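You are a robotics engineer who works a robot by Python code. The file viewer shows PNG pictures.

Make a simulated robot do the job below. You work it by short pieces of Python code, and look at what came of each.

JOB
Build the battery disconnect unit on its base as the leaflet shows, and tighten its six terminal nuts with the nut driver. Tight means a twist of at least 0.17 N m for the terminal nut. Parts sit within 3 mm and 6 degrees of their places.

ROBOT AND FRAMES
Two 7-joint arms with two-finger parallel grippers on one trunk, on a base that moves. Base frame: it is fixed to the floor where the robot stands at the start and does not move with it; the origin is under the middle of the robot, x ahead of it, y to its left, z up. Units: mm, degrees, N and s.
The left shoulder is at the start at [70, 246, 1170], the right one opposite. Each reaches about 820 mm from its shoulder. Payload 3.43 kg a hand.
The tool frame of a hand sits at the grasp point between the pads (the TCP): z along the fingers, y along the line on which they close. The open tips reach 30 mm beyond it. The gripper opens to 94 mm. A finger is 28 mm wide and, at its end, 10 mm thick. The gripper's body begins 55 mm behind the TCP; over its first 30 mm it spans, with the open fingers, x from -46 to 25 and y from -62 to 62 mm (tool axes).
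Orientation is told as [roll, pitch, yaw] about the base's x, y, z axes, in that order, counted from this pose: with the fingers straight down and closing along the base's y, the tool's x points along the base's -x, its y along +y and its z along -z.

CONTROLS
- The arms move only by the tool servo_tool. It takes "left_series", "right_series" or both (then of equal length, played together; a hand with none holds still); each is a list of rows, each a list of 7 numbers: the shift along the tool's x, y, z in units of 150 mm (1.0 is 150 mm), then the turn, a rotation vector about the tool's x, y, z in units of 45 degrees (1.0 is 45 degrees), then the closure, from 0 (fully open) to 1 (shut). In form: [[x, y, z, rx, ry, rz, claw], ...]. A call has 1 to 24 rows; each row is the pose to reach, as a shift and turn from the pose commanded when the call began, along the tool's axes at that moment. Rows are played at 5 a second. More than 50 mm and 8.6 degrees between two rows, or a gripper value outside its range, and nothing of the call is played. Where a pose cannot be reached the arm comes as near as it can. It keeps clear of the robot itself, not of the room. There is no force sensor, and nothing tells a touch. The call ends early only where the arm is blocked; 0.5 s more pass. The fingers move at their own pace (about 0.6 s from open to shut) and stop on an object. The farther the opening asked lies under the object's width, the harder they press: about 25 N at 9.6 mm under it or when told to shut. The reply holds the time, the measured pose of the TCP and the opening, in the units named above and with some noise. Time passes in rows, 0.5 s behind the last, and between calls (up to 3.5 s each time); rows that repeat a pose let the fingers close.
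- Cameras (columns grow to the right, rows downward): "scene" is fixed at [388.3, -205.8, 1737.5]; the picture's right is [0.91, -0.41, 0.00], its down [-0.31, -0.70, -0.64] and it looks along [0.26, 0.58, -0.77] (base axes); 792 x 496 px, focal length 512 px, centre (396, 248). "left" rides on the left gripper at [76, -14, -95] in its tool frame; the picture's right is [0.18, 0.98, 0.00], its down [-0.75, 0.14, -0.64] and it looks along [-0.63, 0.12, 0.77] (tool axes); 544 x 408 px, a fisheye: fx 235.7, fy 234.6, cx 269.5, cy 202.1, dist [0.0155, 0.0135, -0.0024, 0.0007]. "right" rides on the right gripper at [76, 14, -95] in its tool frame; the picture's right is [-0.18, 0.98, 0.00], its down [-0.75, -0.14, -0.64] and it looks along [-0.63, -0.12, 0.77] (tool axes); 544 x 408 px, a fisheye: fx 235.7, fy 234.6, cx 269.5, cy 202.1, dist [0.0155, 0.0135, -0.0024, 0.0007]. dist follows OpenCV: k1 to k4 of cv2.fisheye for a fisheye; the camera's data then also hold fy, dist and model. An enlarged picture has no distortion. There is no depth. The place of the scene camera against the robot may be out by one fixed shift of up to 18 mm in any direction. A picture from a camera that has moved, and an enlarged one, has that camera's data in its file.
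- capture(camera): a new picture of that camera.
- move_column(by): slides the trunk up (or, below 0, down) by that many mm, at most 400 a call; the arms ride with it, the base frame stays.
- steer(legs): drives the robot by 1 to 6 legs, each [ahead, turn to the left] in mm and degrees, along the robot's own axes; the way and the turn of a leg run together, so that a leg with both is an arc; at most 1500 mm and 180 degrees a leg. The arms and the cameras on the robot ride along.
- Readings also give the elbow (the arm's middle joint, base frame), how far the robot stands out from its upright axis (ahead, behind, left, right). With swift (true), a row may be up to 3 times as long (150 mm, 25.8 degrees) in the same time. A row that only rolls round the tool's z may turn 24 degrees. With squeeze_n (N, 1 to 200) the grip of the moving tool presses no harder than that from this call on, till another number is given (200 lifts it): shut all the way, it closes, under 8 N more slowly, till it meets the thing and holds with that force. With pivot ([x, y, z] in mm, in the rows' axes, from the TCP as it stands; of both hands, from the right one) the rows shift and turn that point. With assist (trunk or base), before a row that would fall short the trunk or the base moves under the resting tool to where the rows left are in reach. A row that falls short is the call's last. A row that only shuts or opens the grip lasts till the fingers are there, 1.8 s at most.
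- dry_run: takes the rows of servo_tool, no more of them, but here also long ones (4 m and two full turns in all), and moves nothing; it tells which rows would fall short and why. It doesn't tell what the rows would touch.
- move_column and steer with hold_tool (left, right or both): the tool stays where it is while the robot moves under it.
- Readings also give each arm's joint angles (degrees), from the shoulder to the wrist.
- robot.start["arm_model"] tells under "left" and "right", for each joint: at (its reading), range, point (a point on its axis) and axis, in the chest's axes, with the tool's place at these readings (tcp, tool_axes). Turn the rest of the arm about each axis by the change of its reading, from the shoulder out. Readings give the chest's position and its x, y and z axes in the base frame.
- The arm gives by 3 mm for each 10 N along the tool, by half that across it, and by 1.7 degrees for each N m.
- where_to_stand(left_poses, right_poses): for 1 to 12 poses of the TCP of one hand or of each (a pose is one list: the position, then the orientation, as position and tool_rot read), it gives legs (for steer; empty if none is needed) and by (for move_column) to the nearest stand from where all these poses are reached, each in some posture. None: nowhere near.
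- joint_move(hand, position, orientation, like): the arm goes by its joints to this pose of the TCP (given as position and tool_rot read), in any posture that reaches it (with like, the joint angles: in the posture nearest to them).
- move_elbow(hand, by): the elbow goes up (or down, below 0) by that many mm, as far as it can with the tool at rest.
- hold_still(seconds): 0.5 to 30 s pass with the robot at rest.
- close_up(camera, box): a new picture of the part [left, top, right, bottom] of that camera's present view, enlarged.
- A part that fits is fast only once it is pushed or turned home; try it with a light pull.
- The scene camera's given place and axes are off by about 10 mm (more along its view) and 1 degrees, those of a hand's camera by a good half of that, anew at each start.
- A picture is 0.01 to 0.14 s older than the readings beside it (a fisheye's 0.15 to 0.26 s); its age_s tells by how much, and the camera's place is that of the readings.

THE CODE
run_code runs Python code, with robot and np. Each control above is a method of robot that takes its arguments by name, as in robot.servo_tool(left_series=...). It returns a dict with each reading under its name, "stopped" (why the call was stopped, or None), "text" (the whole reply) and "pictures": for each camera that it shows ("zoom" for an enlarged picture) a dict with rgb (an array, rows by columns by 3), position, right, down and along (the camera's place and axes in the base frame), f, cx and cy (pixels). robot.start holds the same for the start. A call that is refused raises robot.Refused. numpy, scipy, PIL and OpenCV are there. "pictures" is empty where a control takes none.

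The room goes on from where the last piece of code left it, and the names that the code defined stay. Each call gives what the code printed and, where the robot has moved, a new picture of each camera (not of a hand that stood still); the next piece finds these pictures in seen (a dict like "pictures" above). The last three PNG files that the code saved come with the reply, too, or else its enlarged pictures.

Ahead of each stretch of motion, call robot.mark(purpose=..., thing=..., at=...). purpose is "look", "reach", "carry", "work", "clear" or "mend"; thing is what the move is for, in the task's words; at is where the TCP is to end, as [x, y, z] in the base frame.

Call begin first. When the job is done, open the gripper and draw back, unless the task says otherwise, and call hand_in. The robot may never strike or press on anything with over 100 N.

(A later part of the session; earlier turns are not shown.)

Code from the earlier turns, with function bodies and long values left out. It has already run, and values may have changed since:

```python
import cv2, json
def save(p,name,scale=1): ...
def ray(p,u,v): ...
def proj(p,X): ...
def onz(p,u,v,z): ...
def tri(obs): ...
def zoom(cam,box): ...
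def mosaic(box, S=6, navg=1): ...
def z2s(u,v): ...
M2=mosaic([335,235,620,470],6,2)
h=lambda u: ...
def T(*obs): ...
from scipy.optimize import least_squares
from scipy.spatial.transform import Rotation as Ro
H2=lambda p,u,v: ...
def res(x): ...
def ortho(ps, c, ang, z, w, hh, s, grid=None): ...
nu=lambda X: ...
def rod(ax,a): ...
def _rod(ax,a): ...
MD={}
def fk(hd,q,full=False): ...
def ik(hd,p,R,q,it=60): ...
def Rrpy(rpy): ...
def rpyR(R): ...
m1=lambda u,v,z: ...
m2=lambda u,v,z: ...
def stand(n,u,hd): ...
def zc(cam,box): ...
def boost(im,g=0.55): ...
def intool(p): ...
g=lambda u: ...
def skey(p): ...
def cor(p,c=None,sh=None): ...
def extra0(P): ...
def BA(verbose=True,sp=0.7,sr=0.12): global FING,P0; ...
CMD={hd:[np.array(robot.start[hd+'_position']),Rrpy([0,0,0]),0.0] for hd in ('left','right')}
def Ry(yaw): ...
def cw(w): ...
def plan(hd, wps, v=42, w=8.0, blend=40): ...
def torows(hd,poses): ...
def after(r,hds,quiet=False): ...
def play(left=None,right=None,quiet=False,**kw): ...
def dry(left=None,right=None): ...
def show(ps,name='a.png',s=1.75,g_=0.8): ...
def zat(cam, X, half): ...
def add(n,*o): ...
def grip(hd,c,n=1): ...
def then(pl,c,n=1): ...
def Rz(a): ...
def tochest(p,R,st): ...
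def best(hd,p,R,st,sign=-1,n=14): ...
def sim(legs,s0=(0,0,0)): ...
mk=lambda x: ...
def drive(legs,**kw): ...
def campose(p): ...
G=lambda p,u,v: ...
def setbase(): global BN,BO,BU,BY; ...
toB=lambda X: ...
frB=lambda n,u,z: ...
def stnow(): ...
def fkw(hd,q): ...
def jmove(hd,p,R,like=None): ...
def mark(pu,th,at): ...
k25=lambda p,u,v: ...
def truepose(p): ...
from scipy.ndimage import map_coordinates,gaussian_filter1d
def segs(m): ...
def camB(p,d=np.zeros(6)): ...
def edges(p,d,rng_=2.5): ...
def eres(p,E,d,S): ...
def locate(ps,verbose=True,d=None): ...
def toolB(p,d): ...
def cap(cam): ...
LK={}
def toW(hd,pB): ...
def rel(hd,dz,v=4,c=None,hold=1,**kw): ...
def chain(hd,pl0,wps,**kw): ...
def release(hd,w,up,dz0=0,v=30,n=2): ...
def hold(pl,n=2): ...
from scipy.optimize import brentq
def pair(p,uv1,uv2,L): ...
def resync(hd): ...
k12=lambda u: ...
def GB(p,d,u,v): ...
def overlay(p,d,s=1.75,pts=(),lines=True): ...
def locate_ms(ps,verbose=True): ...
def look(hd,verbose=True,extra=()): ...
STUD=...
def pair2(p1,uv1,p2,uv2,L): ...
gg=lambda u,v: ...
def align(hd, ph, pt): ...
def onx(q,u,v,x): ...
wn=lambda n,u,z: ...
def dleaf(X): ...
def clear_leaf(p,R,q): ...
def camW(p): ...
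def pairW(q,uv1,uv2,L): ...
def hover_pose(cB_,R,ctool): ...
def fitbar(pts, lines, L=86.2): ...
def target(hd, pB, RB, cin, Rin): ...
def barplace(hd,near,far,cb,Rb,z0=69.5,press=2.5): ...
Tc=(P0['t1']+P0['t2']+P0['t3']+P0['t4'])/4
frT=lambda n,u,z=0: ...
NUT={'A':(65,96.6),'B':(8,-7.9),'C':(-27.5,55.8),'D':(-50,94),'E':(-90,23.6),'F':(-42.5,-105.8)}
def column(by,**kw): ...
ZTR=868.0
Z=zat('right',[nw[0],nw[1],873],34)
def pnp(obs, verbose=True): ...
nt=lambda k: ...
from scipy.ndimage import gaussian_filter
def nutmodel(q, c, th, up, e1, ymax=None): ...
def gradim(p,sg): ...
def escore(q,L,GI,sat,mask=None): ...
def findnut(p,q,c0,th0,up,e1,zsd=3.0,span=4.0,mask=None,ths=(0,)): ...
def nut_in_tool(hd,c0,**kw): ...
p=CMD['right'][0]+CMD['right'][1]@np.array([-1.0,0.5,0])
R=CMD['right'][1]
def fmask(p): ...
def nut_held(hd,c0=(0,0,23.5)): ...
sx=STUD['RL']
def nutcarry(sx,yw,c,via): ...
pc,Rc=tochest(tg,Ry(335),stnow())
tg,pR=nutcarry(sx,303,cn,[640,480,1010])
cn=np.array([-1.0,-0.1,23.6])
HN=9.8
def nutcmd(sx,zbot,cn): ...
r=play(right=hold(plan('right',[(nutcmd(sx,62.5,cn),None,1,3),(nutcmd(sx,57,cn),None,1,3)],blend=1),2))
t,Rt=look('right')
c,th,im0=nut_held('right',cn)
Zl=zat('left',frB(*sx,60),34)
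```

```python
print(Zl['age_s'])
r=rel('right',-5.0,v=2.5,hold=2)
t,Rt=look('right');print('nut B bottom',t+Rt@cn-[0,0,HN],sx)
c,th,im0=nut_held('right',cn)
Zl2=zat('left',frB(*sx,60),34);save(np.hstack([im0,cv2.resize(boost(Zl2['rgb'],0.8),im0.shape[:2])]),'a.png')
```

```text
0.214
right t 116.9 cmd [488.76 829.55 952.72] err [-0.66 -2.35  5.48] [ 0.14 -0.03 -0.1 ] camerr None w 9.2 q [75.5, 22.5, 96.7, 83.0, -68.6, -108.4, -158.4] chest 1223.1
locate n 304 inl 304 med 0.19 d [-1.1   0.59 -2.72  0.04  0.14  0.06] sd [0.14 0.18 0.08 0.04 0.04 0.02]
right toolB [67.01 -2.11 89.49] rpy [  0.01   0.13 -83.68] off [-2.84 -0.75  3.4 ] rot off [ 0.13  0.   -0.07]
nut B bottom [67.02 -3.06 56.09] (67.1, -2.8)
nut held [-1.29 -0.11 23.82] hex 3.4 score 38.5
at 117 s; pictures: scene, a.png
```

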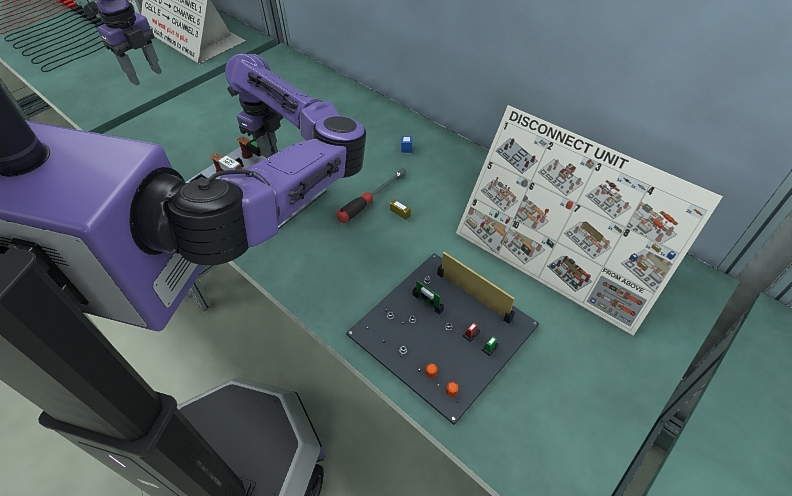

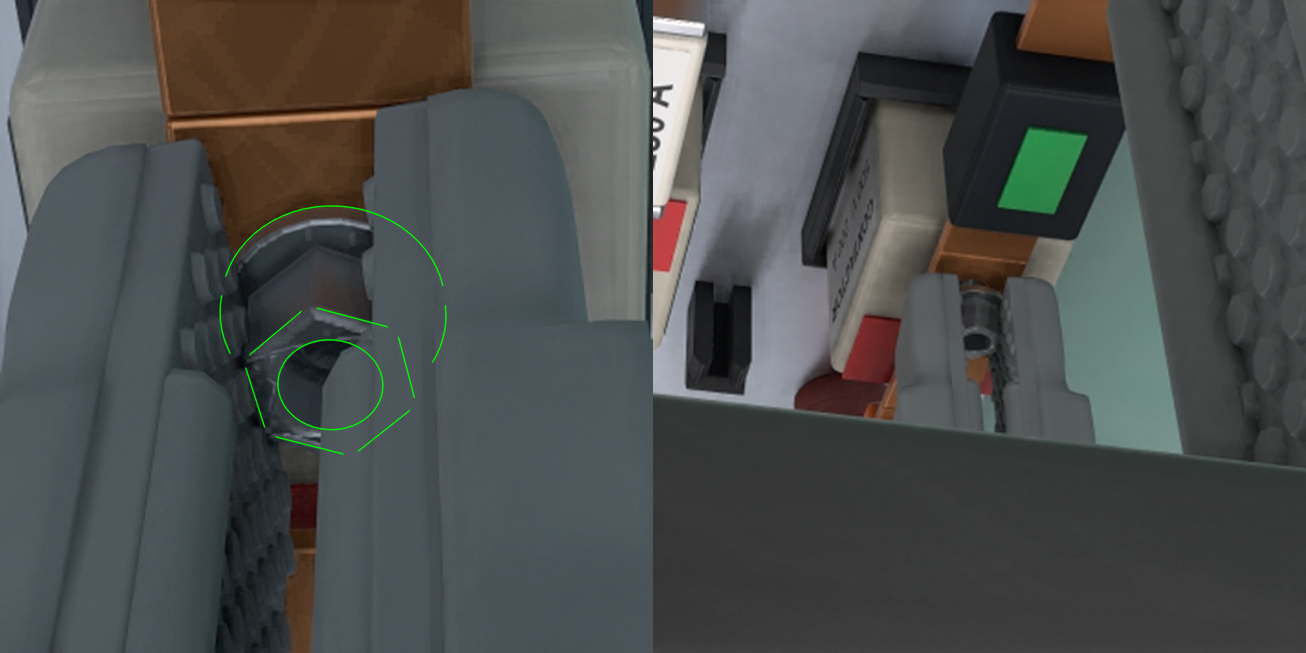

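```python
def spin(hd,deg,dz=0,piv=(0,0,0),step=23,c=None,nh=1,quiet=False):
    # roll about the tool's z through the tool point piv; dz = rise in mm (world up)
    n=int(np.ceil(abs(deg)/step))+1;s=np.ones(n);s[0]=s[-1]=0.5;s=np.cumsum(s)/s.sum();c=CMD[hd][2] if c is None else c
    rows=[[0.,0.,float(-dz*a/150),0.,0.,float(deg*a/45),float(c)] for a in s];rows+= [rows[-1]]*nh
    kw=dict(pivot=[float(a) for a in piv]) if np.any(piv) else {}
    r=robot.servo_tool(**{hd+'_series':rows},**kw)
    p,R,_=CMD[hd];R1=R@Rz(deg);piv=np.array(piv,float);CMD[hd]=[p+R@piv+R@np.array([0,0,-dz])-R1@piv,R1,c];after(r,[hd],quiet)
    if r['stopped']: raise RuntimeError('stopped')
    return r
try:
    r=spin('right',315,dz=0.0,piv=(-1.0,-0.1,0))
except robot.Refused as e: print('refused',e)
t,Rt=look('right');print('nut B bottom',t+Rt@cn-[0,0,HN],sx)
c,th,im0=nut_held('right',cn)
Zl2=zat('left',frB(*sx,60),34);save(np.hstack([im0,cv2.resize(boost(Zl2['rgb'],0.8),im0.shape[:2])]),'a.png')
```

```text
right t 120.6 cmd [488.26 828.97 952.72] err [-1.26 -1.67  4.18] [-0.2   0.04  0.3 ] camerr None w 9.1 q [106.7, 14.2, 54.2, 82.7, -46.8, -73.7, 139.9] chest 1225.1
locate n 335 inl 334 med 0.23 d [-2.91 -0.29 -1.39  0.02 -0.07  1.27] sd [0.18 0.15 0.06 0.04 0.05 0.02]
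right toolB [66.49 -2.08 88.67] rpy [ -0.2   -0.03 -37.09] off [-2.65 -0.42  2.57] rot off [-0.17  0.1   1.53]
nut B bottom [67.19 -2.83 55.27] (67.1, -2.8)
nut held [-1.5  -0.25 23.96] hex -2.3 score 39.2
at 121 s; pictures: scene, right, a.png
```

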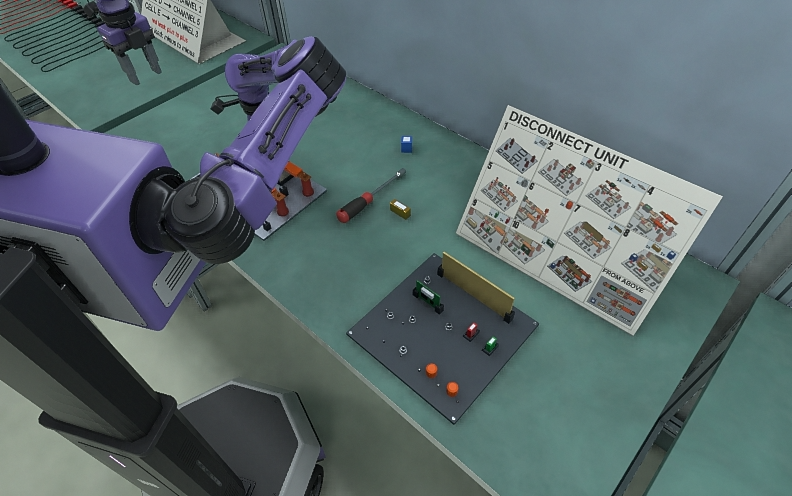

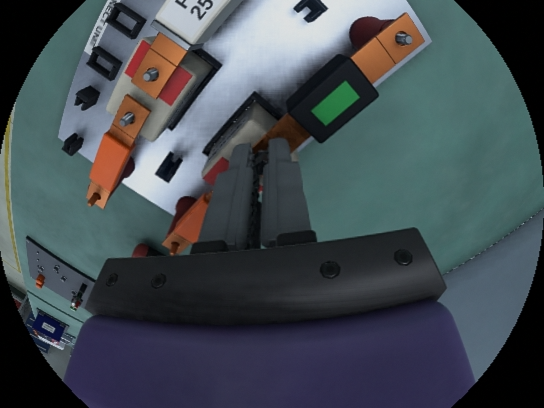

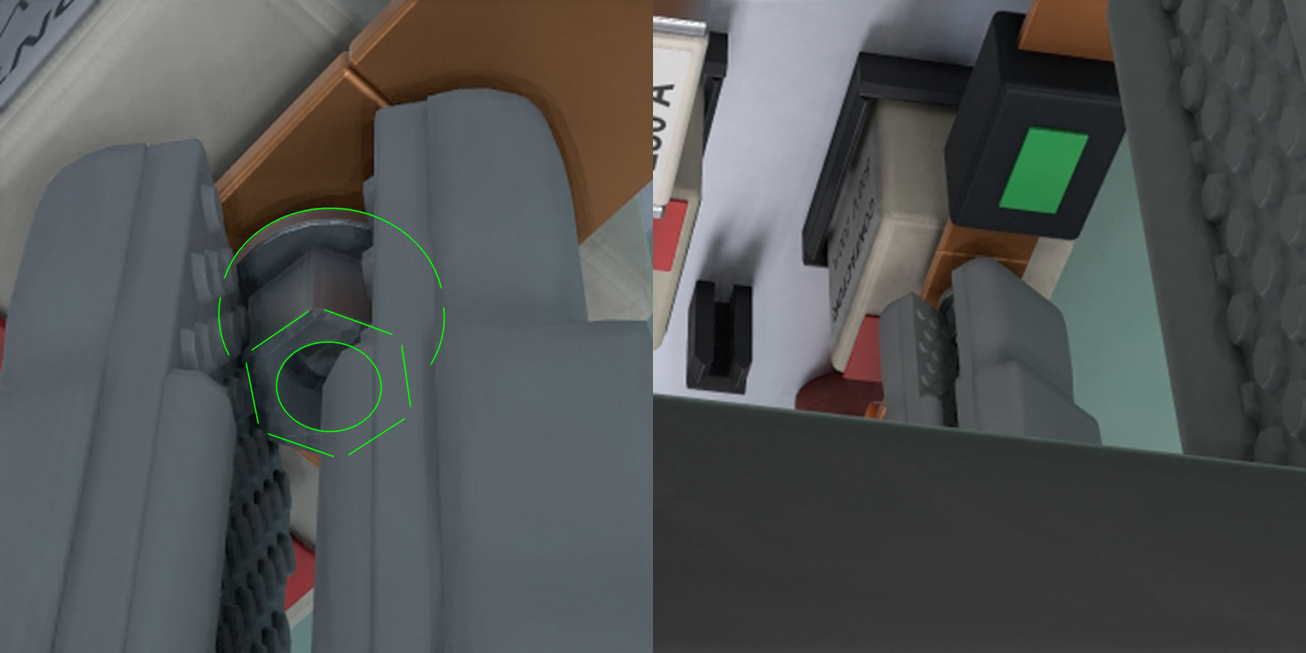

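```python
TURN={'RL':315};HEXB={'RL':-38.6%60}
r=rel('right',LK['right']['off'][2]+0.65+2.2,hold=1);t,Rt=look('right');print('nut B bottom',t+Rt@cn-[0,0,HN])
```

```text
right t 121.4 cmd [488.26 828.97 958.14] err [-1.16 -1.67 -1.14] [-0.29  0.06  0.3 ] camerr None w 9.1 q [107.1, 14.3, 54.0, 83.1, -46.6, -73.6, 140.0] chest 1224.8
locate n 334 inl 334 med 0.24 d [-1.34  0.76 -2.05 -0.06 -0.01  0.07] sd [0.17 0.15 0.06 0.04 0.05 0.02]
right toolB [66.51 -2.05 88.7 ] rpy [ -0.24  -0.01 -38.41] off [-2.63 -0.39 -2.82] rot off [-0.2   0.14  0.2 ]
nut B bottom [67.17 -2.83 55.31]
at 121 s; pictures: scene
```

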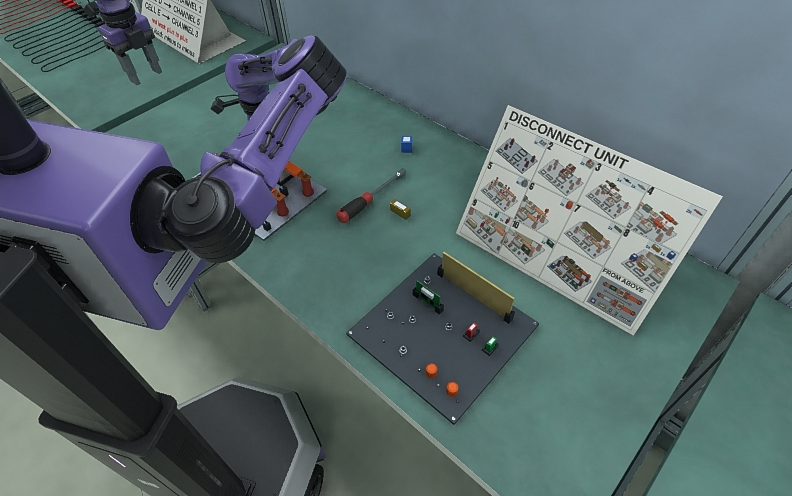

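```python
def lineheight(q,uv_top,xy):
    return brentq(lambda z:(onz(q,*uv_top,z)-q['position'])[:2]@(np.array(xy)-q['position'][:2])/np.linalg.norm(np.array(xy)-q['position'][:2])-np.linalg.norm(np.array(xy)-q['position'][:2]),840,960)
qs=cor(M2)
for top,bot in (((508,806),(505,814)),((619,898),(618,906)),((738,993),(736,1001))):
    b=onz(qs,*bot,868);print('pin h',lineheight(qs,top,b[:2])-868,Rz(22.8).T@(b-Tc))
def yawof(R): return rpyR(R)[2]
YAW={'right':-12.0}
def route(hd,pts,y0,y1,c=None,blend=55,pre=(),nh=2):
    # pts: (p,speed,rotation weight); the turn from y0 to y1 is spread over the way
    p0=pre[-1][0] if pre else CMD[hd][0];ps=[p0]+[np.array(a[0],float) for a in pts]
    w=np.array([a[2]*np.linalg.norm(ps[i+1]-ps[i])/a[1] for i,a in enumerate(pts)]);fr=np.cumsum(w)/w.sum()
    wps=[(ps[i+1],Ry(y0+(y1-y0)*fr[i]),c,a[1]) for i,a in enumerate(pts)]
    pl=chain(hd,list(pre),wps,blend=blend,w=8.45) if pre else plan(hd,wps,blend=blend,w=8.45)
    YAW[hd]=y1;return hold(pl,nh)
TOFF=np.array([1.8,3.4,-1.7])   # command minus tray-model place, from the first nut
def nutreach(k,yw,tip=3.6,dx=0):
    nw=frT(*NUT[k]);gp=np.array([nw[0],nw[1],ZTR+30+tip])+TOFF-Ry(yw)@np.array([dx,0,0]);p=CMD['right'][0]
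    via=np.array([620,520,1005.])
    return gp,route('right',[(via,48,1),(gp+[0,0,95],48,1),(gp+[0,0,30],30,0.6),(gp,14,0)],YAW['right'],yw,cw(22))
mark('clear','terminal nut',CMD['right'][0]+[0,0,40])
r=release('right',21,42,-2.2,v=30)
gp,pR=nutreach('B',118.8);mark('reach','terminal nut',gp);dry(right=pR)
r=play(right=pR)
c,th,im=nut_in_tool('right',[0,0,23.5]);save(im,'a.png')
```

```text
pin h 5.498716699767215 [-100.39  -26.02   -0.07]
pin h 5.605401244870791 [-100.03  -71.16   -0.07]
pin h 5.8766352550021566 [ -99.41 -116.1    -0.07]
right t 122.9 cmd [488.26 828.97 997.94] err [ 0.24 -1.87 -1.34] [ 0.17 -0.14  0.1 ] camerr None w 21.1 q [112.0, 15.8, 55.4, 85.0, -42.5, -77.5, 140.8] chest 1221.3
dry 22 every row is in reach
right t 127.4 cmd [674.53 239.59 899.9 ] err [-0.63 -1.59  0.7 ] [ 0.14 -0.04 -0.1 ] camerr None w 21.1 q [111.3, 138.1, 59.8, 116.8, -79.9, -100.8, -53.6] chest 1223.7
nut in tool [-3.3   0.31 31.37] hex 2.2 score 89.8
at 127 s; pictures: scene, right, a.png
```

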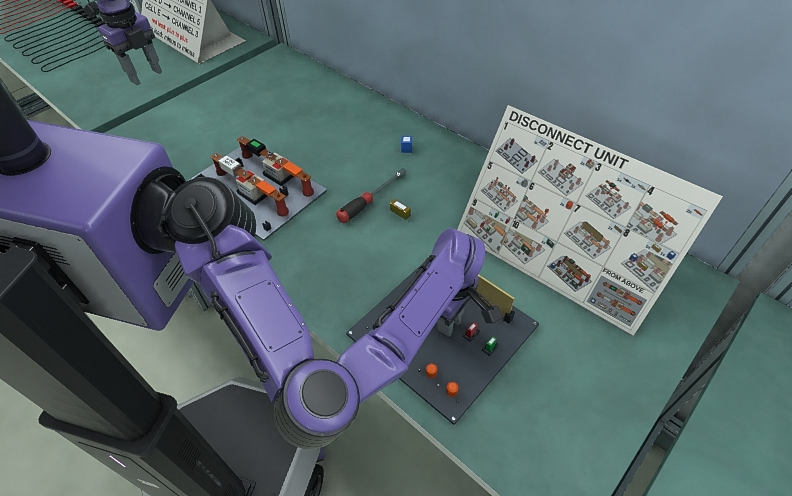

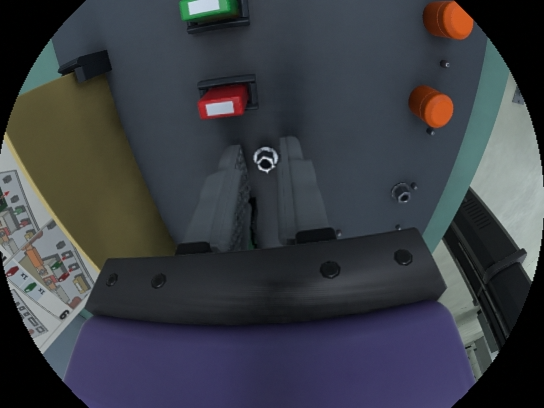

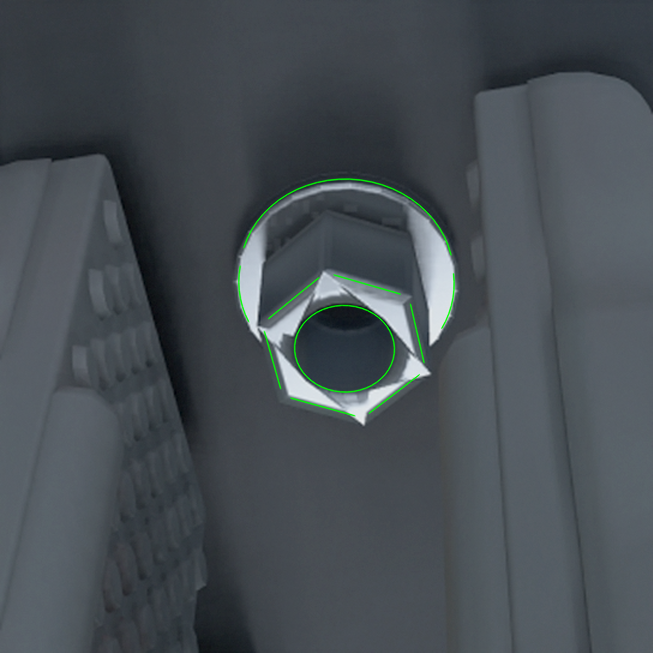

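```python
RF,RV=7.5,5.77
def silh(q,c,th,up,e1):
    e2=np.cross(up,e1);v=q['position']-c;az=np.arctan2(v@e2,v@e1);out=[]
    a=az+np.r_[np.linspace(-1.95,-1.35,9),np.linspace(1.35,1.95,9)];nn=np.cos(a)[:,None]*e1+np.sin(a)[:,None]*e2
    out+=[(c-8.7*up+RF*n,n,0) for n in nn]
    for i in range(6):
        a0=np.radians(th)+i*np.pi/3;n=np.cos(a0+np.pi/6)*e1+np.sin(a0+np.pi/6)*e2
        if n@v/np.linalg.norm(v-(v@up)*up)>-0.35: continue
        V0=RV*(np.cos(a0)*e1+np.sin(a0)*e2);V1=RV*(np.cos(a0+np.pi/3)*e1+np.sin(a0+np.pi/3)*e2)
        out+=[(c-0.35*up+V0+(V1-V0)*s,n,1) for s in np.linspace(0.15,0.85,7)]
    return out
def refine_nut(p,q,c,th,up,e1,zprior=None,zsd=3.0):
    up=np.array(up,float);e1=np.array(e1,float);im=gaussian_filter(np.log(p['rgb'].astype(float)+12),(0.7,0.7,0));c=np.array(c,float);zp=c@up if zprior is None else zprior
    for it,rg_ in enumerate((0.9,0.5,0.4)):
        ob=[]
        for X,n,k in silh(q,c,th,up,e1):
            t=np.cross(up,n);o=np.arange(rg_+0.15,-rg_-0.15,-0.025);uv=proj(q,X+o[:,None,None]*n+np.linspace(-.25,.25,3)[None,:,None]*t)
            pr=np.stack([map_coordinates(im[...,ch],[uv[...,1],uv[...,0]],order=1).mean(1) for ch in range(3)],1);gr=np.linalg.norm(gaussian_filter1d(pr,2,axis=0,order=1),axis=1)
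            pk=[i for i in range(5,len(o)-5) if gr[i]>=gr[i-1] and gr[i]>gr[i+1] and gr[i]>max(0.012,0.12*gr.max())]
            if pk: ob.append((X-c,n,k,proj(q,X+o[pk[0]]*n)))
        def f(x):
            Q=Ro.from_rotvec(up*np.radians(x[3])).as_matrix();r=[]
            for dX,n,k,uv in ob:
                if k: dX,n=Q@dX,Q@n
                d=ray(q,*uv);X=c+x[:3]+dX;Y=q['position']+d*((X-q['position'])@up)/(d@up);r.append((Y-X)@n/0.05)
            return np.array(r+[((c+x[:3])@up-zp)/zsd])
        s=least_squares(f,np.zeros(4),loss='cauchy');c=c+s.x[:3];th+=s.x[3]
    out=np.ascontiguousarray(cv2.resize(boost(p['rgb'],0.7),None,fx=1.2,fy=1.2,interpolation=cv2.INTER_CUBIC))
    for X in nutmodel(q,c,th,up,e1): cv2.polylines(out,[(((proj(q,X)+.5)*1.2-.5)*16).astype(np.int32)],False,(0,255,0),1,cv2.LINE_AA,4)
    for _,_,_,uv in ob: cv2.circle(out,tuple(int(a) for a in ((uv+.5)*1.2-.5)*16),24,(255,0,0),-1,cv2.LINE_AA,4)
    return c,th,int((abs(s.fun)<2).sum()),len(s.fun),out
c1,th1,ni,nn_,ima=refine_nut(Z,cor(intool(Z)),[0.58,-3.53,49.67],0.7,[0,0,-1],[-1,0,0]);print(c1,th1,ni,nn_)
def nut_in_tool(hd,c0,span=4.0):
    p0=cap(hd);u,v=proj(cor(intool(p0)),np.array(c0)+[0,0,4]);p=zc(hd,[u-34,v-34,u+34,v+34]);q=cor(intool(p))
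    c,th,sc,_=findnut(p,q,c0,0,[0,0,-1],[-1,0,0],zsd=0.3,span=span)
    c,th,ni,n_,im=refine_nut(p,q,c,th,[0,0,-1],[-1,0,0],-c0[2]);print('nut in tool',c,'hex',round(th,1),'inl',ni,n_);return c,th,im
c,th,im=nut_in_tool('right',[0,0,23.5]);save(np.hstack([ima,im]),'a.png')
```

```text
[-0.08 -3.71 50.4 ] 0.7146044829045795 28 33
nut in tool [-2.62  0.47 29.45] hex 2.6 inl 33 33
at 127 s; pictures: a.png
```

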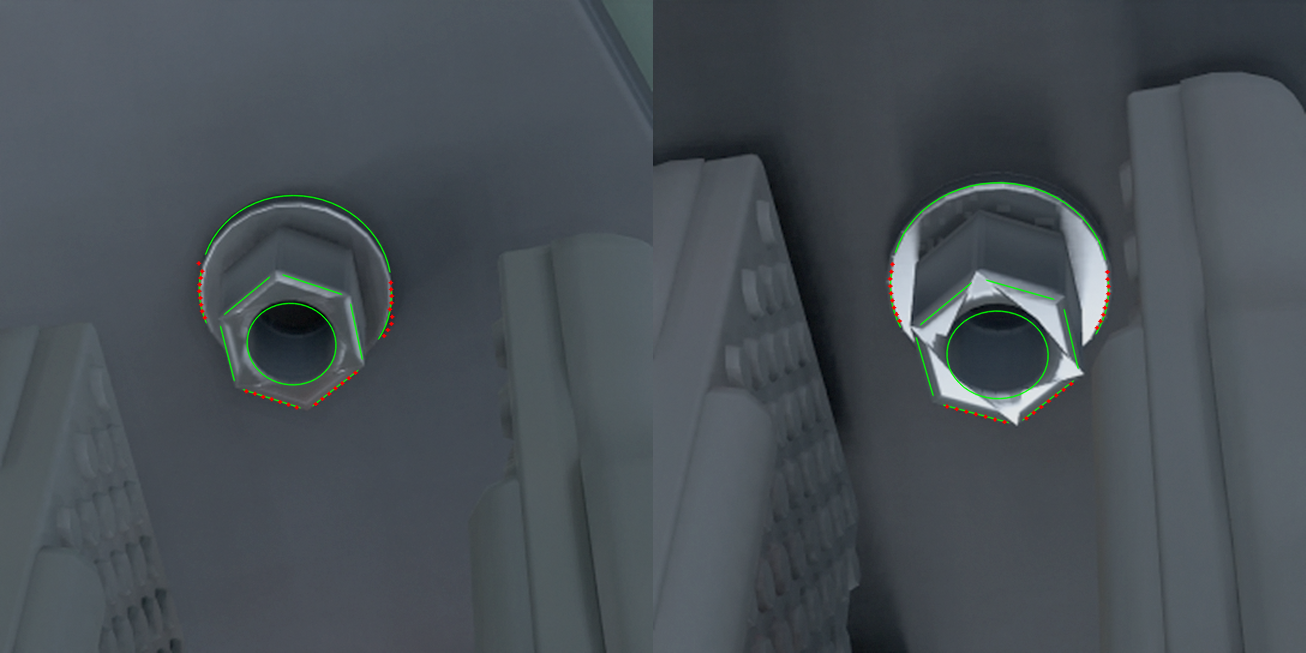

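```python
def nut_in_tool(hd,c0,span=4.0):
    p0=cap(hd);u,v=proj(cor(intool(p0)),np.array(c0)+[0,0,4]);p=zc(hd,[u-34,v-34,u+34,v+34]);q=cor(intool(p))
    c,th,sc,im=findnut(p,q,c0,0,[0,0,-1],[-1,0,0],zsd=0.1,span=span);print('nut in tool',c,'hex',round(th,1),'score',round(sc));return c,th,im,p
cn,th,im,pz=nut_in_tool('right',[0,0,24.0]);print('hole pick',onz(cor(intool(pz)),k12(345),k12(348),24.0))
cn=np.array([cn[0],-0.1,24.0])
def j7_for(p,yw,q):
    pc,Rc=tochest(p,Ry(yw),stnow());rg=MD['right']['rg'].copy();MD['right']['rg'][6]=[-400,400]
    try: qq,e=ik('right',pc,Rc,q)
    finally: MD['right']['rg'][:]=rg
    return qq,e
def nutcarry2(k,yw,cn,zb=65.0):
    sx=STUD[k];tg=hover_pose([sx[0],sx[1],zb+HN],Ry(yw),cn);p=CMD['right'][0]
    return tg,route('right',[(p+[0,0,22],22,0),([p[0],p[1],985],40,1),([615,520,1005],48,1),(tg+[0,0,42],48,1),(tg,22,0.5)],YAW['right'],yw,1.0,blend=45)
off=np.array([-2.6,-0.4,-0.4])
for k in ('PR','PF','RR','FL','FR'):
    tg=frB(*STUD[k],99);print(k,j7_for(tg,300,[77,23,96,84,-67,-109,-158]))
r=play(right=grip('right',1.0,2));assert 8<r['right_gripper_width']<11
tg,pR=nutcarry2('PR',297,cn);dry(right=pR);save(im,'a.png')
```

```text
nut in tool [ 0.9   1.19 24.01] hex 2.5 score 80
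hole pick [ 1.36  1.41 24.  ]
PR (array([  78.7 ,   -1.95,   96.64,   52.31,  -68.9 , -107.49, -162.04]), np.float64(5.515103389744114e-05))
PF (array([  78.55,    1.68,   93.03,   71.8 ,  -67.15, -108.02, -145.63]), np.float64(0.003224837781628606))
RR (array([  76.74,   29.48,   95.77,   90.75,  -66.73, -108.53, -154.55]), np.float64(0.008342502742135821))
FL (array([  77.77,   23.93,   92.33,   99.21,  -66.75, -108.32, -140.26]), np.float64(0.00018717276642990242))
FR (array([  77.33,   30.64,   92.37,  106.07,  -66.97, -108.17, -140.18]), np.float64(0.00021562985742061514))
right t 128.2 cmd [674.53 239.59 899.9 ] err [-0.53 -1.59  0.5 ] [ 0.14 -0.04 -0.1 ] camerr None w 9.4 q [111.3, 138.0, 59.8, 116.7, -79.9, -100.7, -53.6] chest 1223.7
dry 27 every row is in reach
at 128 s; pictures: scene, right, a.png
```

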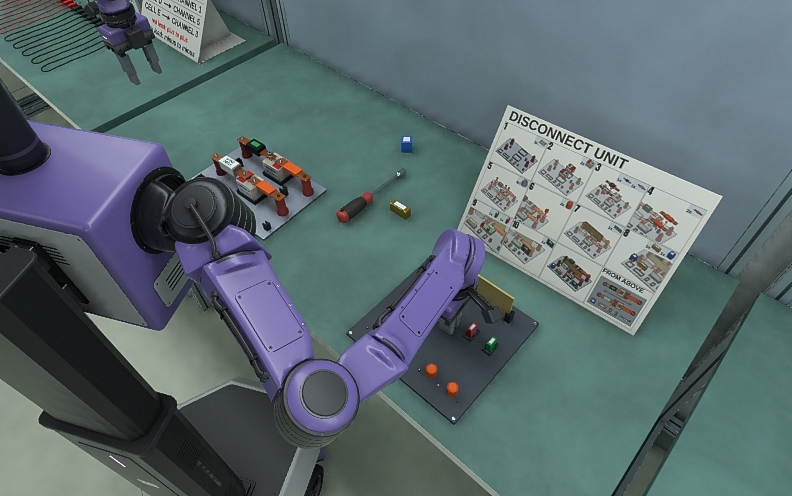

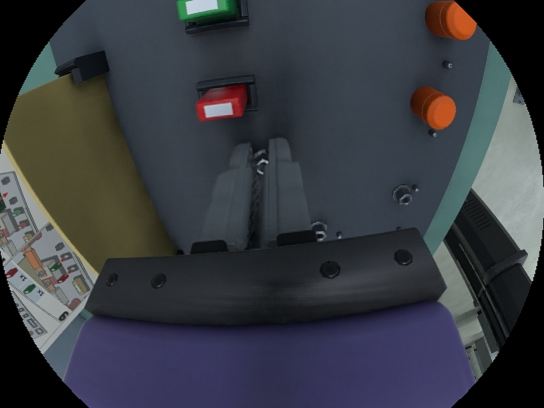

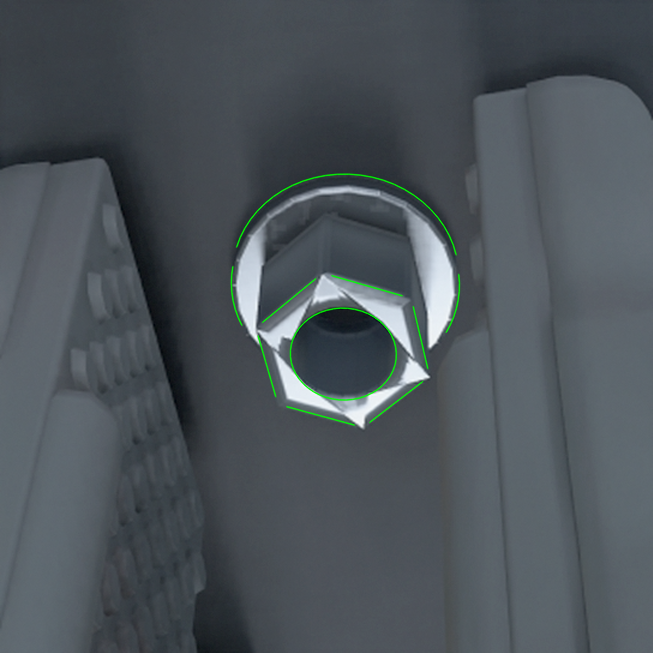

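```python
def nutlift(pre=()):
    p=pre[-1][0] if pre else CMD['right'][0];y0=YAW['right']
    return route('right',[(p+[0,0,20],22,0),([p[0],p[1],975],32,1)],y0,y0+14,1.0,pre=pre,nh=0)
def nutcarry2(k,yw,cn,zb=65.0):
    sx=STUD[k];tg=hover_pose([sx[0],sx[1],zb+HN],Ry(yw),cn);p=CMD['right'][0]
    return tg,route('right',[([615,520,1005],48,1),(tg+[0,0,42],48,1),(tg,22,0.8)],YAW['right'],yw,1.0,blend=45)
YAW['right']=118.8
mark('carry','terminal nut',frB(*STUD['PR'],90))
r=play(right=nutlift())
tg,pR=nutcarry2('PR',297,cn);print(len(pR));r=play(right=pR)
t,Rt=look('right');print('nut B bottom',t+Rt@cn-[0,0,HN],STUD['PR'])
def nut_held(hd,c0):
    p0=cap(hd);u,v=proj(cor(intool(p0)),np.array([0,0,27.5]));p=zc(hd,[u-34,v-34,u+34,v+34])
    c,th,sc,im=findnut(p,cor(intool(p)),c0,0,[0,0,-1],[-1,0,0],zsd=0.1,span=1.2,mask=fmask(p));print('nut held',c,'hex',round(th,1),'score',round(sc,1));return c,th,im
c,th,im0=nut_held('right',cn);save(im0,'a.png')
```

```text
right t 129.8 cmd [674.53 239.59 975.  ] err [-0.83 -1.49  1.8 ] [-0.29 -0.13 -0.1 ] camerr None w 9.4 q [102.3, 136.7, 75.2, 121.4, -66.3, -108.6, -62.0] chest 1223.6
24
right t 134.7 cmd [440.36 924.04 965.82] err [-0.16 -2.54 -0.52] [-0.18 -0.09 -0.2 ] camerr None w 9.4 q [85.7, -1.6, 84.3, 52.4, -59.2, -100.0, -161.8] chest 1221.7
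locate n 171 inl 171 med 0.16 d [-0.68 -0.48  1.9   0.17 -0.05 -0.48] sd [0.5  0.27 0.3  0.07 0.13 0.03]
right toolB [ 66.25 104.37 100.14] rpy [  0.09  -0.05 -90.3 ] off [-2.65 -0.43  0.94] rot off [-0.05 -0.09 -0.68]
nut B bottom [ 66.2  105.25  66.34] (66.2, 105.3)
nut held [-0.94 -0.09 24.01] hex -3.8 score 37.0
at 135 s; pictures: scene, right, a.png
```

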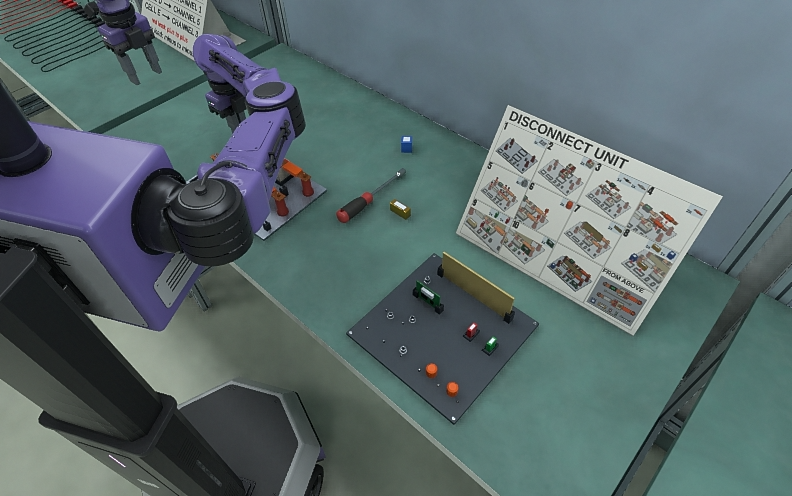

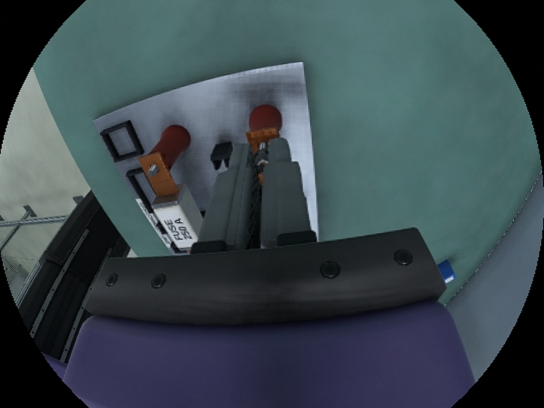

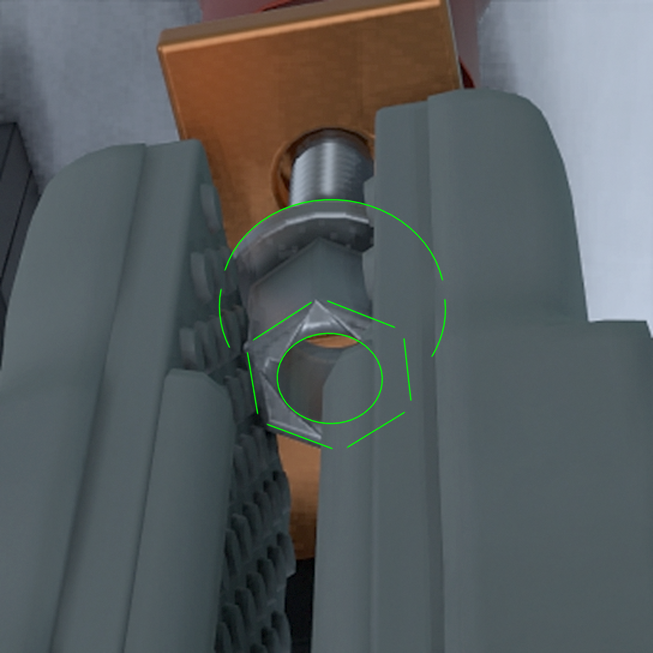

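```python
def settle(hds=('right',)):
    r=robot.hold_still(seconds=0.5);after(r,hds,True)
def hold(pl,n=2):
    # ease into the last pose with very small steps, so that the arm has settled when the pictures are taken
    if n==0 or len(pl)<2: return pl
    (p0,Ra,_),(p1,Rb,c)=pl[-2],pl[-1];rv=Ro.from_matrix(Ra@Rb.T).as_rotvec();fs=[0.12,0.02,0][-(n+1):]
    return pl[:-1]+[(p1+(p0-p1)*f,Ro.from_rotvec(rv*f).as_matrix()@Rb,c) for f in fs]
settle();t,Rt=look('right');cn=np.array([-0.65,-0.1,23.6]);sx=STUD['PR'];print('nut B bottom',t+Rt@cn-[0,0,HN],sx)
def nutdown(k,cn):
    sx=STUD[k];mark('work','terminal nut',nutcmd(sx,56,cn));o=LK['right']['off'][2]
    r=play(right=hold(plan('right',[(nutcmd(sx,62.5,cn),None,1,3),(nutcmd(sx,52.8,cn),None,1,4)],blend=1),1))
    t,Rt=look('right');b=t+Rt@cn-[0,0,HN];print('nut B bottom',b,sx);return b,o
b,o0=nutdown('PR',cn)
c,th,im0=nut_held('right',cn);save(im0,'a.png')
```

```text
locate n 169 inl 169 med 0.17 d [-0.87 -0.29 -0.61  0.08  0.05  0.08] sd [0.46 0.34 0.32 0.09 0.12 0.04]
right toolB [ 66.62 104.12  97.48] rpy [ -0.02  -0.14 -89.74] off [-2.29 -0.68 -1.72] rot off [-0.14  0.02 -0.12]
nut B bottom [ 66.51 103.41  64.08] (66.2, 105.3)
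right t 136.4 cmd [439.23 925.59 954.54] err [-0.03 -2.59  3.56] [-0.04 -0.13 -0.2 ] camerr None w 9.4 q [85.0, -2.5, 83.8, 50.8, -59.9, -98.9, -162.8] chest 1220.0
locate n 162 inl 162 med 0.16 d [-0.96  1.67 -1.42 -0.49 -0.    0.04] sd [0.41 0.3  0.27 0.09 0.11 0.04]
right toolB [ 66.17 106.75  90.38] rpy [  0.13  -0.6  -89.8 ] off [-2.42  0.06  2.45] rot off [-0.6  -0.14 -0.18]
nut B bottom [ 66.13 105.86  56.98] (66.2, 105.3)
nut held [-0.86 -0.09 23.6 ] hex 1.3 score 40.9
at 136 s; pictures: scene, right, a.png
```

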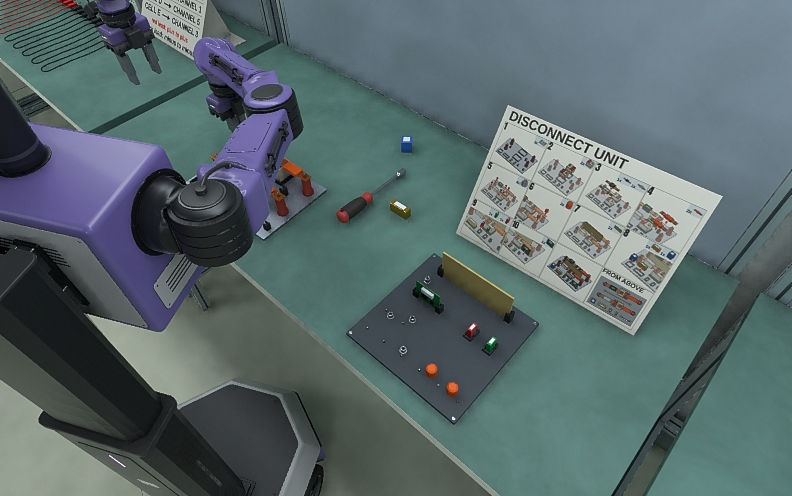

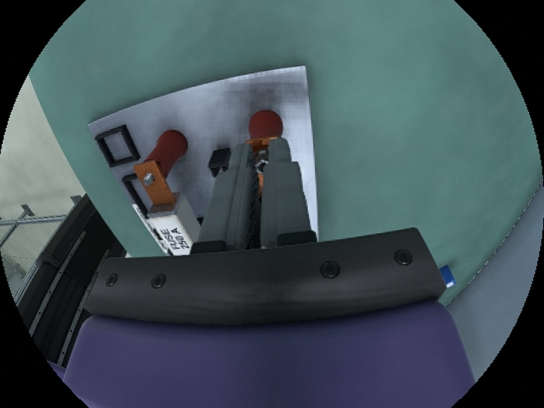

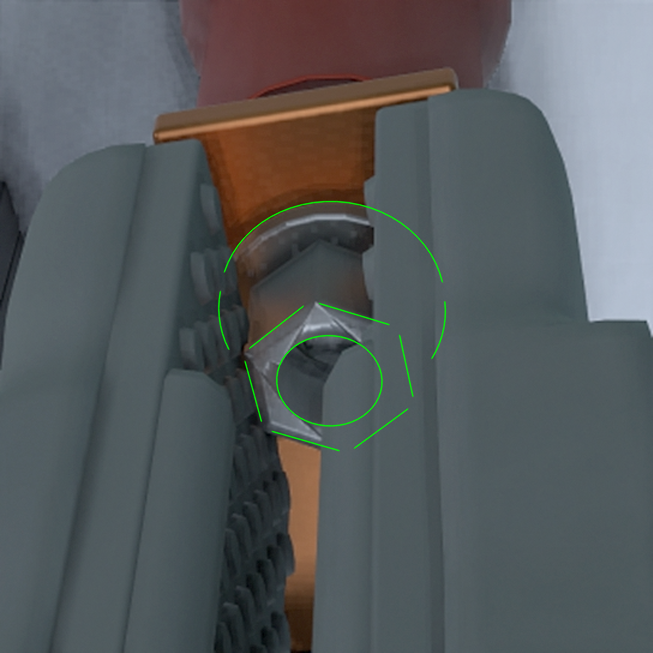

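```python
def nutspin(k,cn,o0,deg=330):
    t,Rt=LK['right']['t'],LK['right']['R'];z0=t[2];ps=Rt.T@(np.array([*STUD[k],(t+Rt@cn)[2]])-t);piv=(0.6*ps[0]+0.4*cn[0],-0.1,0);print('pivot',ps)
    r=spin('right',deg,piv=piv,nh=0);YAW['right']-=deg
    t,Rt=look('right',False);z1=t[2]
    r=rel('right',LK['right']['off'][2]-o0+2.2,hold=1);t,Rt=look('right');print('sank',round(z0-z1,2),'after pull',round(z0-t[2],2))
    TURN[k]=deg;HEXB[k]=yawof(Rt)%60;return z0-t[2]
s=nutspin('PR',cn,o0)
if 0.5<s<1.3:
    mark('clear','terminal nut',CMD['right'][0]+[0,0,40]);r=release('right',21,42,-2.2,v=30)
    gp,pR=nutreach('A',87.8,tip=3.6);print(len(pR));dry(right=pR)
```

```text
pivot [-1.21 -0.03 23.61]
right t 140.3 cmd [438.82 925.29 954.54] err [-0.62 -2.29  1.66] [-0.16 -0.25  0.2 ] camerr None w 9.4 q [107.0, -15.5, 35.6, 51.0, -13.4, -73.7, 146.4] chest 1222.0
right t 141.1 cmd [438.82 925.29 959.42] err [-0.72 -2.19 -3.22] [-0.3  -0.28 -0.  ] camerr None w 9.4 q [107.1, -15.6, 35.5, 51.1, -13.2, -73.9, 146.7] chest 1222.3
locate n 189 inl 186 med 0.16 d [-0.79  0.65 -1.4  -0.12 -0.03 -0.03] sd [0.36 0.31 0.15 0.08 0.08 0.04]
right toolB [ 66.08 106.48  88.91] rpy [ -0.16  -0.38 -59.51] off [-2.01 -0.13 -3.89] rot off [-0.41 -0.05  0.1 ]
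sank 1.5 after pull 1.47
at 141 s; pictures: scene, right
```

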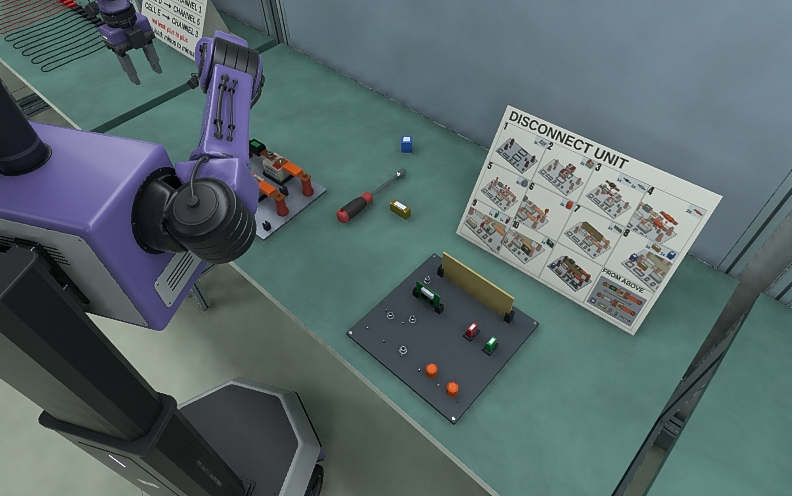

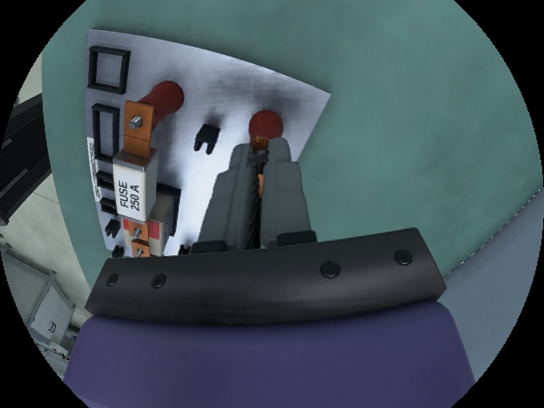

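```python
TOFF=np.array([0.7,3.2,-1.4])
mark('clear','terminal nut',CMD['right'][0]+[0,0,40]);r=release('right',20,42,-2.2,v=30)
def nutreach(k,yw,tip=3.6,dx=0,w=21,via=(620,520,1005.)):
    nw=frT(*NUT[k]);gp=np.array([nw[0],nw[1],ZTR+30+tip])+TOFF-Ry(yw)@np.array([dx,0,0])
    return gp,route('right',[(np.array(via,float),48,1),(gp+[0,0,105],48,1),(gp+[0,0,30],30,0),(gp,16,0)],YAW['right'],yw,cw(w),blend=40)
gp,pR=nutreach('A',27.8);mark('reach','terminal nut',gp);print(len(pR),YAW);dry(right=pR)
r=play(right=pR)
cn,th,im,pz=nut_in_tool('right',[0,0,23.8]);save(im,'a.png')
```

```text
right t 142.7 cmd [438.82 925.29 999.22] err [-0.92 -0.09  0.48] [-0.3  -0.28 -0.  ] camerr None w 20.5 q [112.3, -14.8, 36.8, 53.0, -9.9, -77.6, 147.6] chest 1222.5
21 {'right': 27.8}
dry 21 every row is in reach
right t 147.1 cmd [685.17 358.14 900.2 ] err [-0.67 -2.04  1.2 ] [ 0.09 -0.18 -0.1 ] camerr None w 20.5 q [151.4, 37.6, -38.8, 118.6, -18.6, -19.7, -1.6] chest 1222.5
nut in tool [ 0.25  0.49 23.82] hex -2.4 score 100
at 147 s; pictures: scene, right, a.png
```

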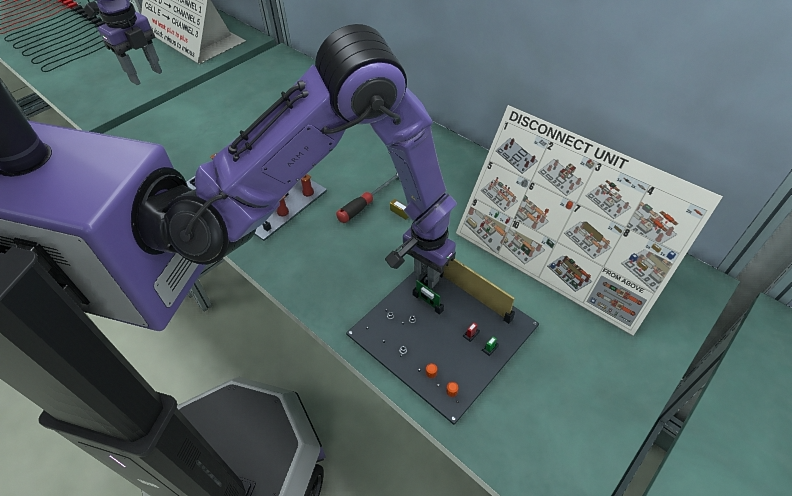

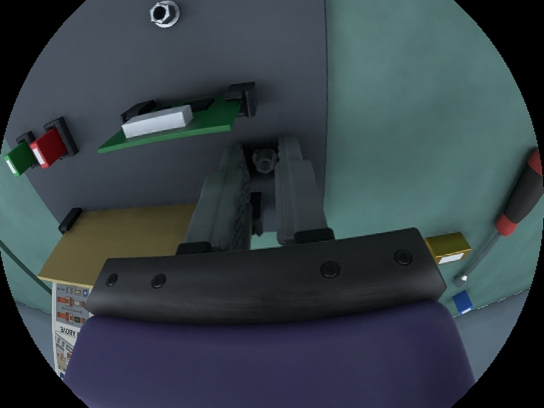

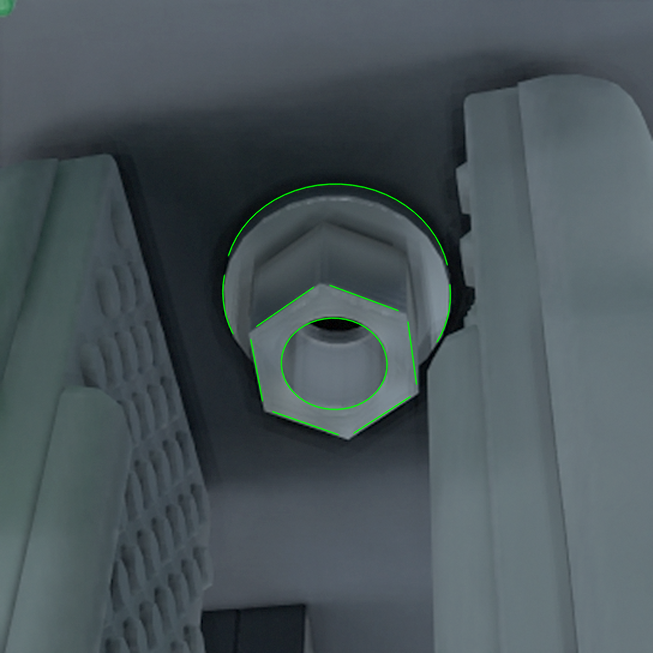

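```python
cn=np.array([cn[0],-0.1,23.8]);p=CMD['right'][0]
r=play(right=grip('right',1.0,2));assert 8<r['right_gripper_width']<11
mark('carry','terminal nut',frB(*STUD['RR'],90))
off=np.array([-2.5,-0.6,-1.0])
pl=route('right',[(p+[0,0,78],30,0),(p+[-35,75,110],30,1)],27.8,95,1.0,nh=0,blend=15);r=play(right=pl)
sx=STUD['RR'];tg=hover_pose([sx[0],sx[1],65+HN],Ry(283),cn)
pR=route('right',[(tg+[0,0,42],48,1),(tg,22,0.6)],95,283,1.0,blend=35);print(len(pR));dry(right=pR)
```

```text
right t 148.1 cmd [685.17 358.14 900.2 ] err [ 0.03 -2.34  1.3 ] [ 0.09 -0.18 -0.1 ] camerr None w 9.3 q [151.3, 37.5, -38.7, 118.7, -18.7, -19.5, -1.6] chest 1222.5
right t 151.0 cmd [ 650.17  433.14 1010.2 ] err [-1.77 -0.84  0.6 ] [-0.28 -0.22 -0.3 ] camerr None w 9.3 q [168.6, 23.1, -31.2, 129.2, -17.2, -36.0, -48.6] chest 1223.4
26
dry 26 every row is in reach
at 151 s; pictures: scene, right
```

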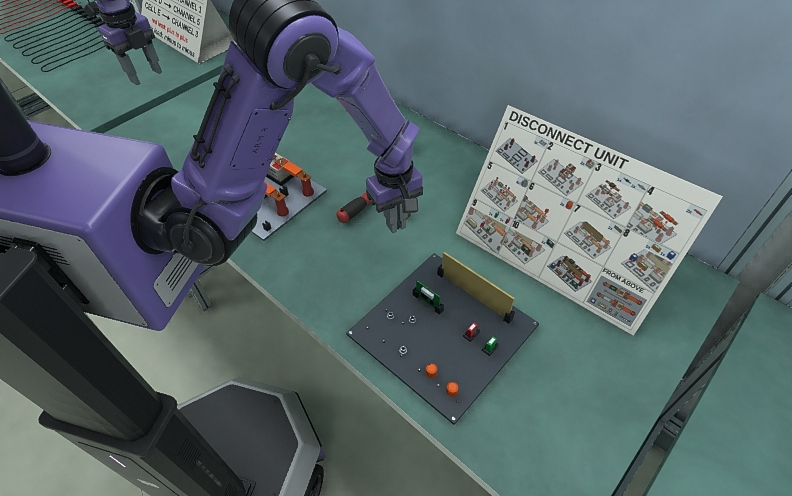

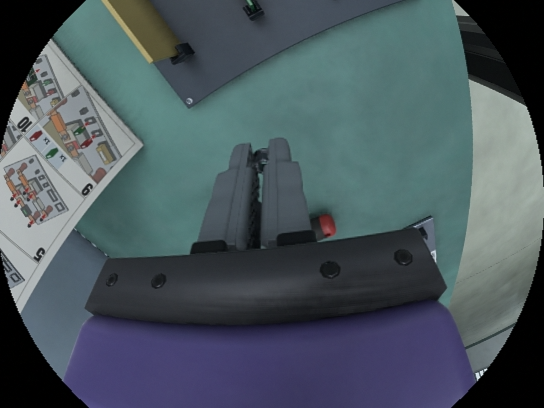

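```python
tg=hover_pose([sx[0],sx[1],65+HN],Ry(267),cn)
pR=route('right',[(tg+[0,0,42],48,1),(tg,22,0.6)],95,267,1.0,blend=35);print(len(pR));r=play(right=pR)
t,Rt=look('right');c,th,im0=nut_held('right',cn);print('nut B bottom',t+Rt@cn-[0,0,HN],sx);save(im0,'a.png')
```

```text
24
right t 155.9 cmd [504.32 797.85 966.22] err [-1.62 -1.35  0.48] [ 0.09 -0.21 -0.4 ] camerr None w 9.3 q [116.4, 15.9, 44.5, 90.9, -42.0, -65.5, -143.8] chest 1223.4
locate n 171 inl 170 med 0.2 d [ 0.79 -0.28 -0.37  0.07  0.09 -0.31] sd [0.21 0.76 0.16 0.14 0.06 0.05]
right toolB [ 67.78 -37.06  99.78] rpy [   0.09    0.16 -120.2 ] off [-1.79 -0.39  0.18] rot off [ 0.1  -0.16 -0.59]
nut held [-0.44  0.02 23.8 ] hex -5.0 score 37.2
nut B bottom [ 67.88 -36.75  66.18] (67.1, -37.0)
at 156 s; pictures: scene, right, a.png
```

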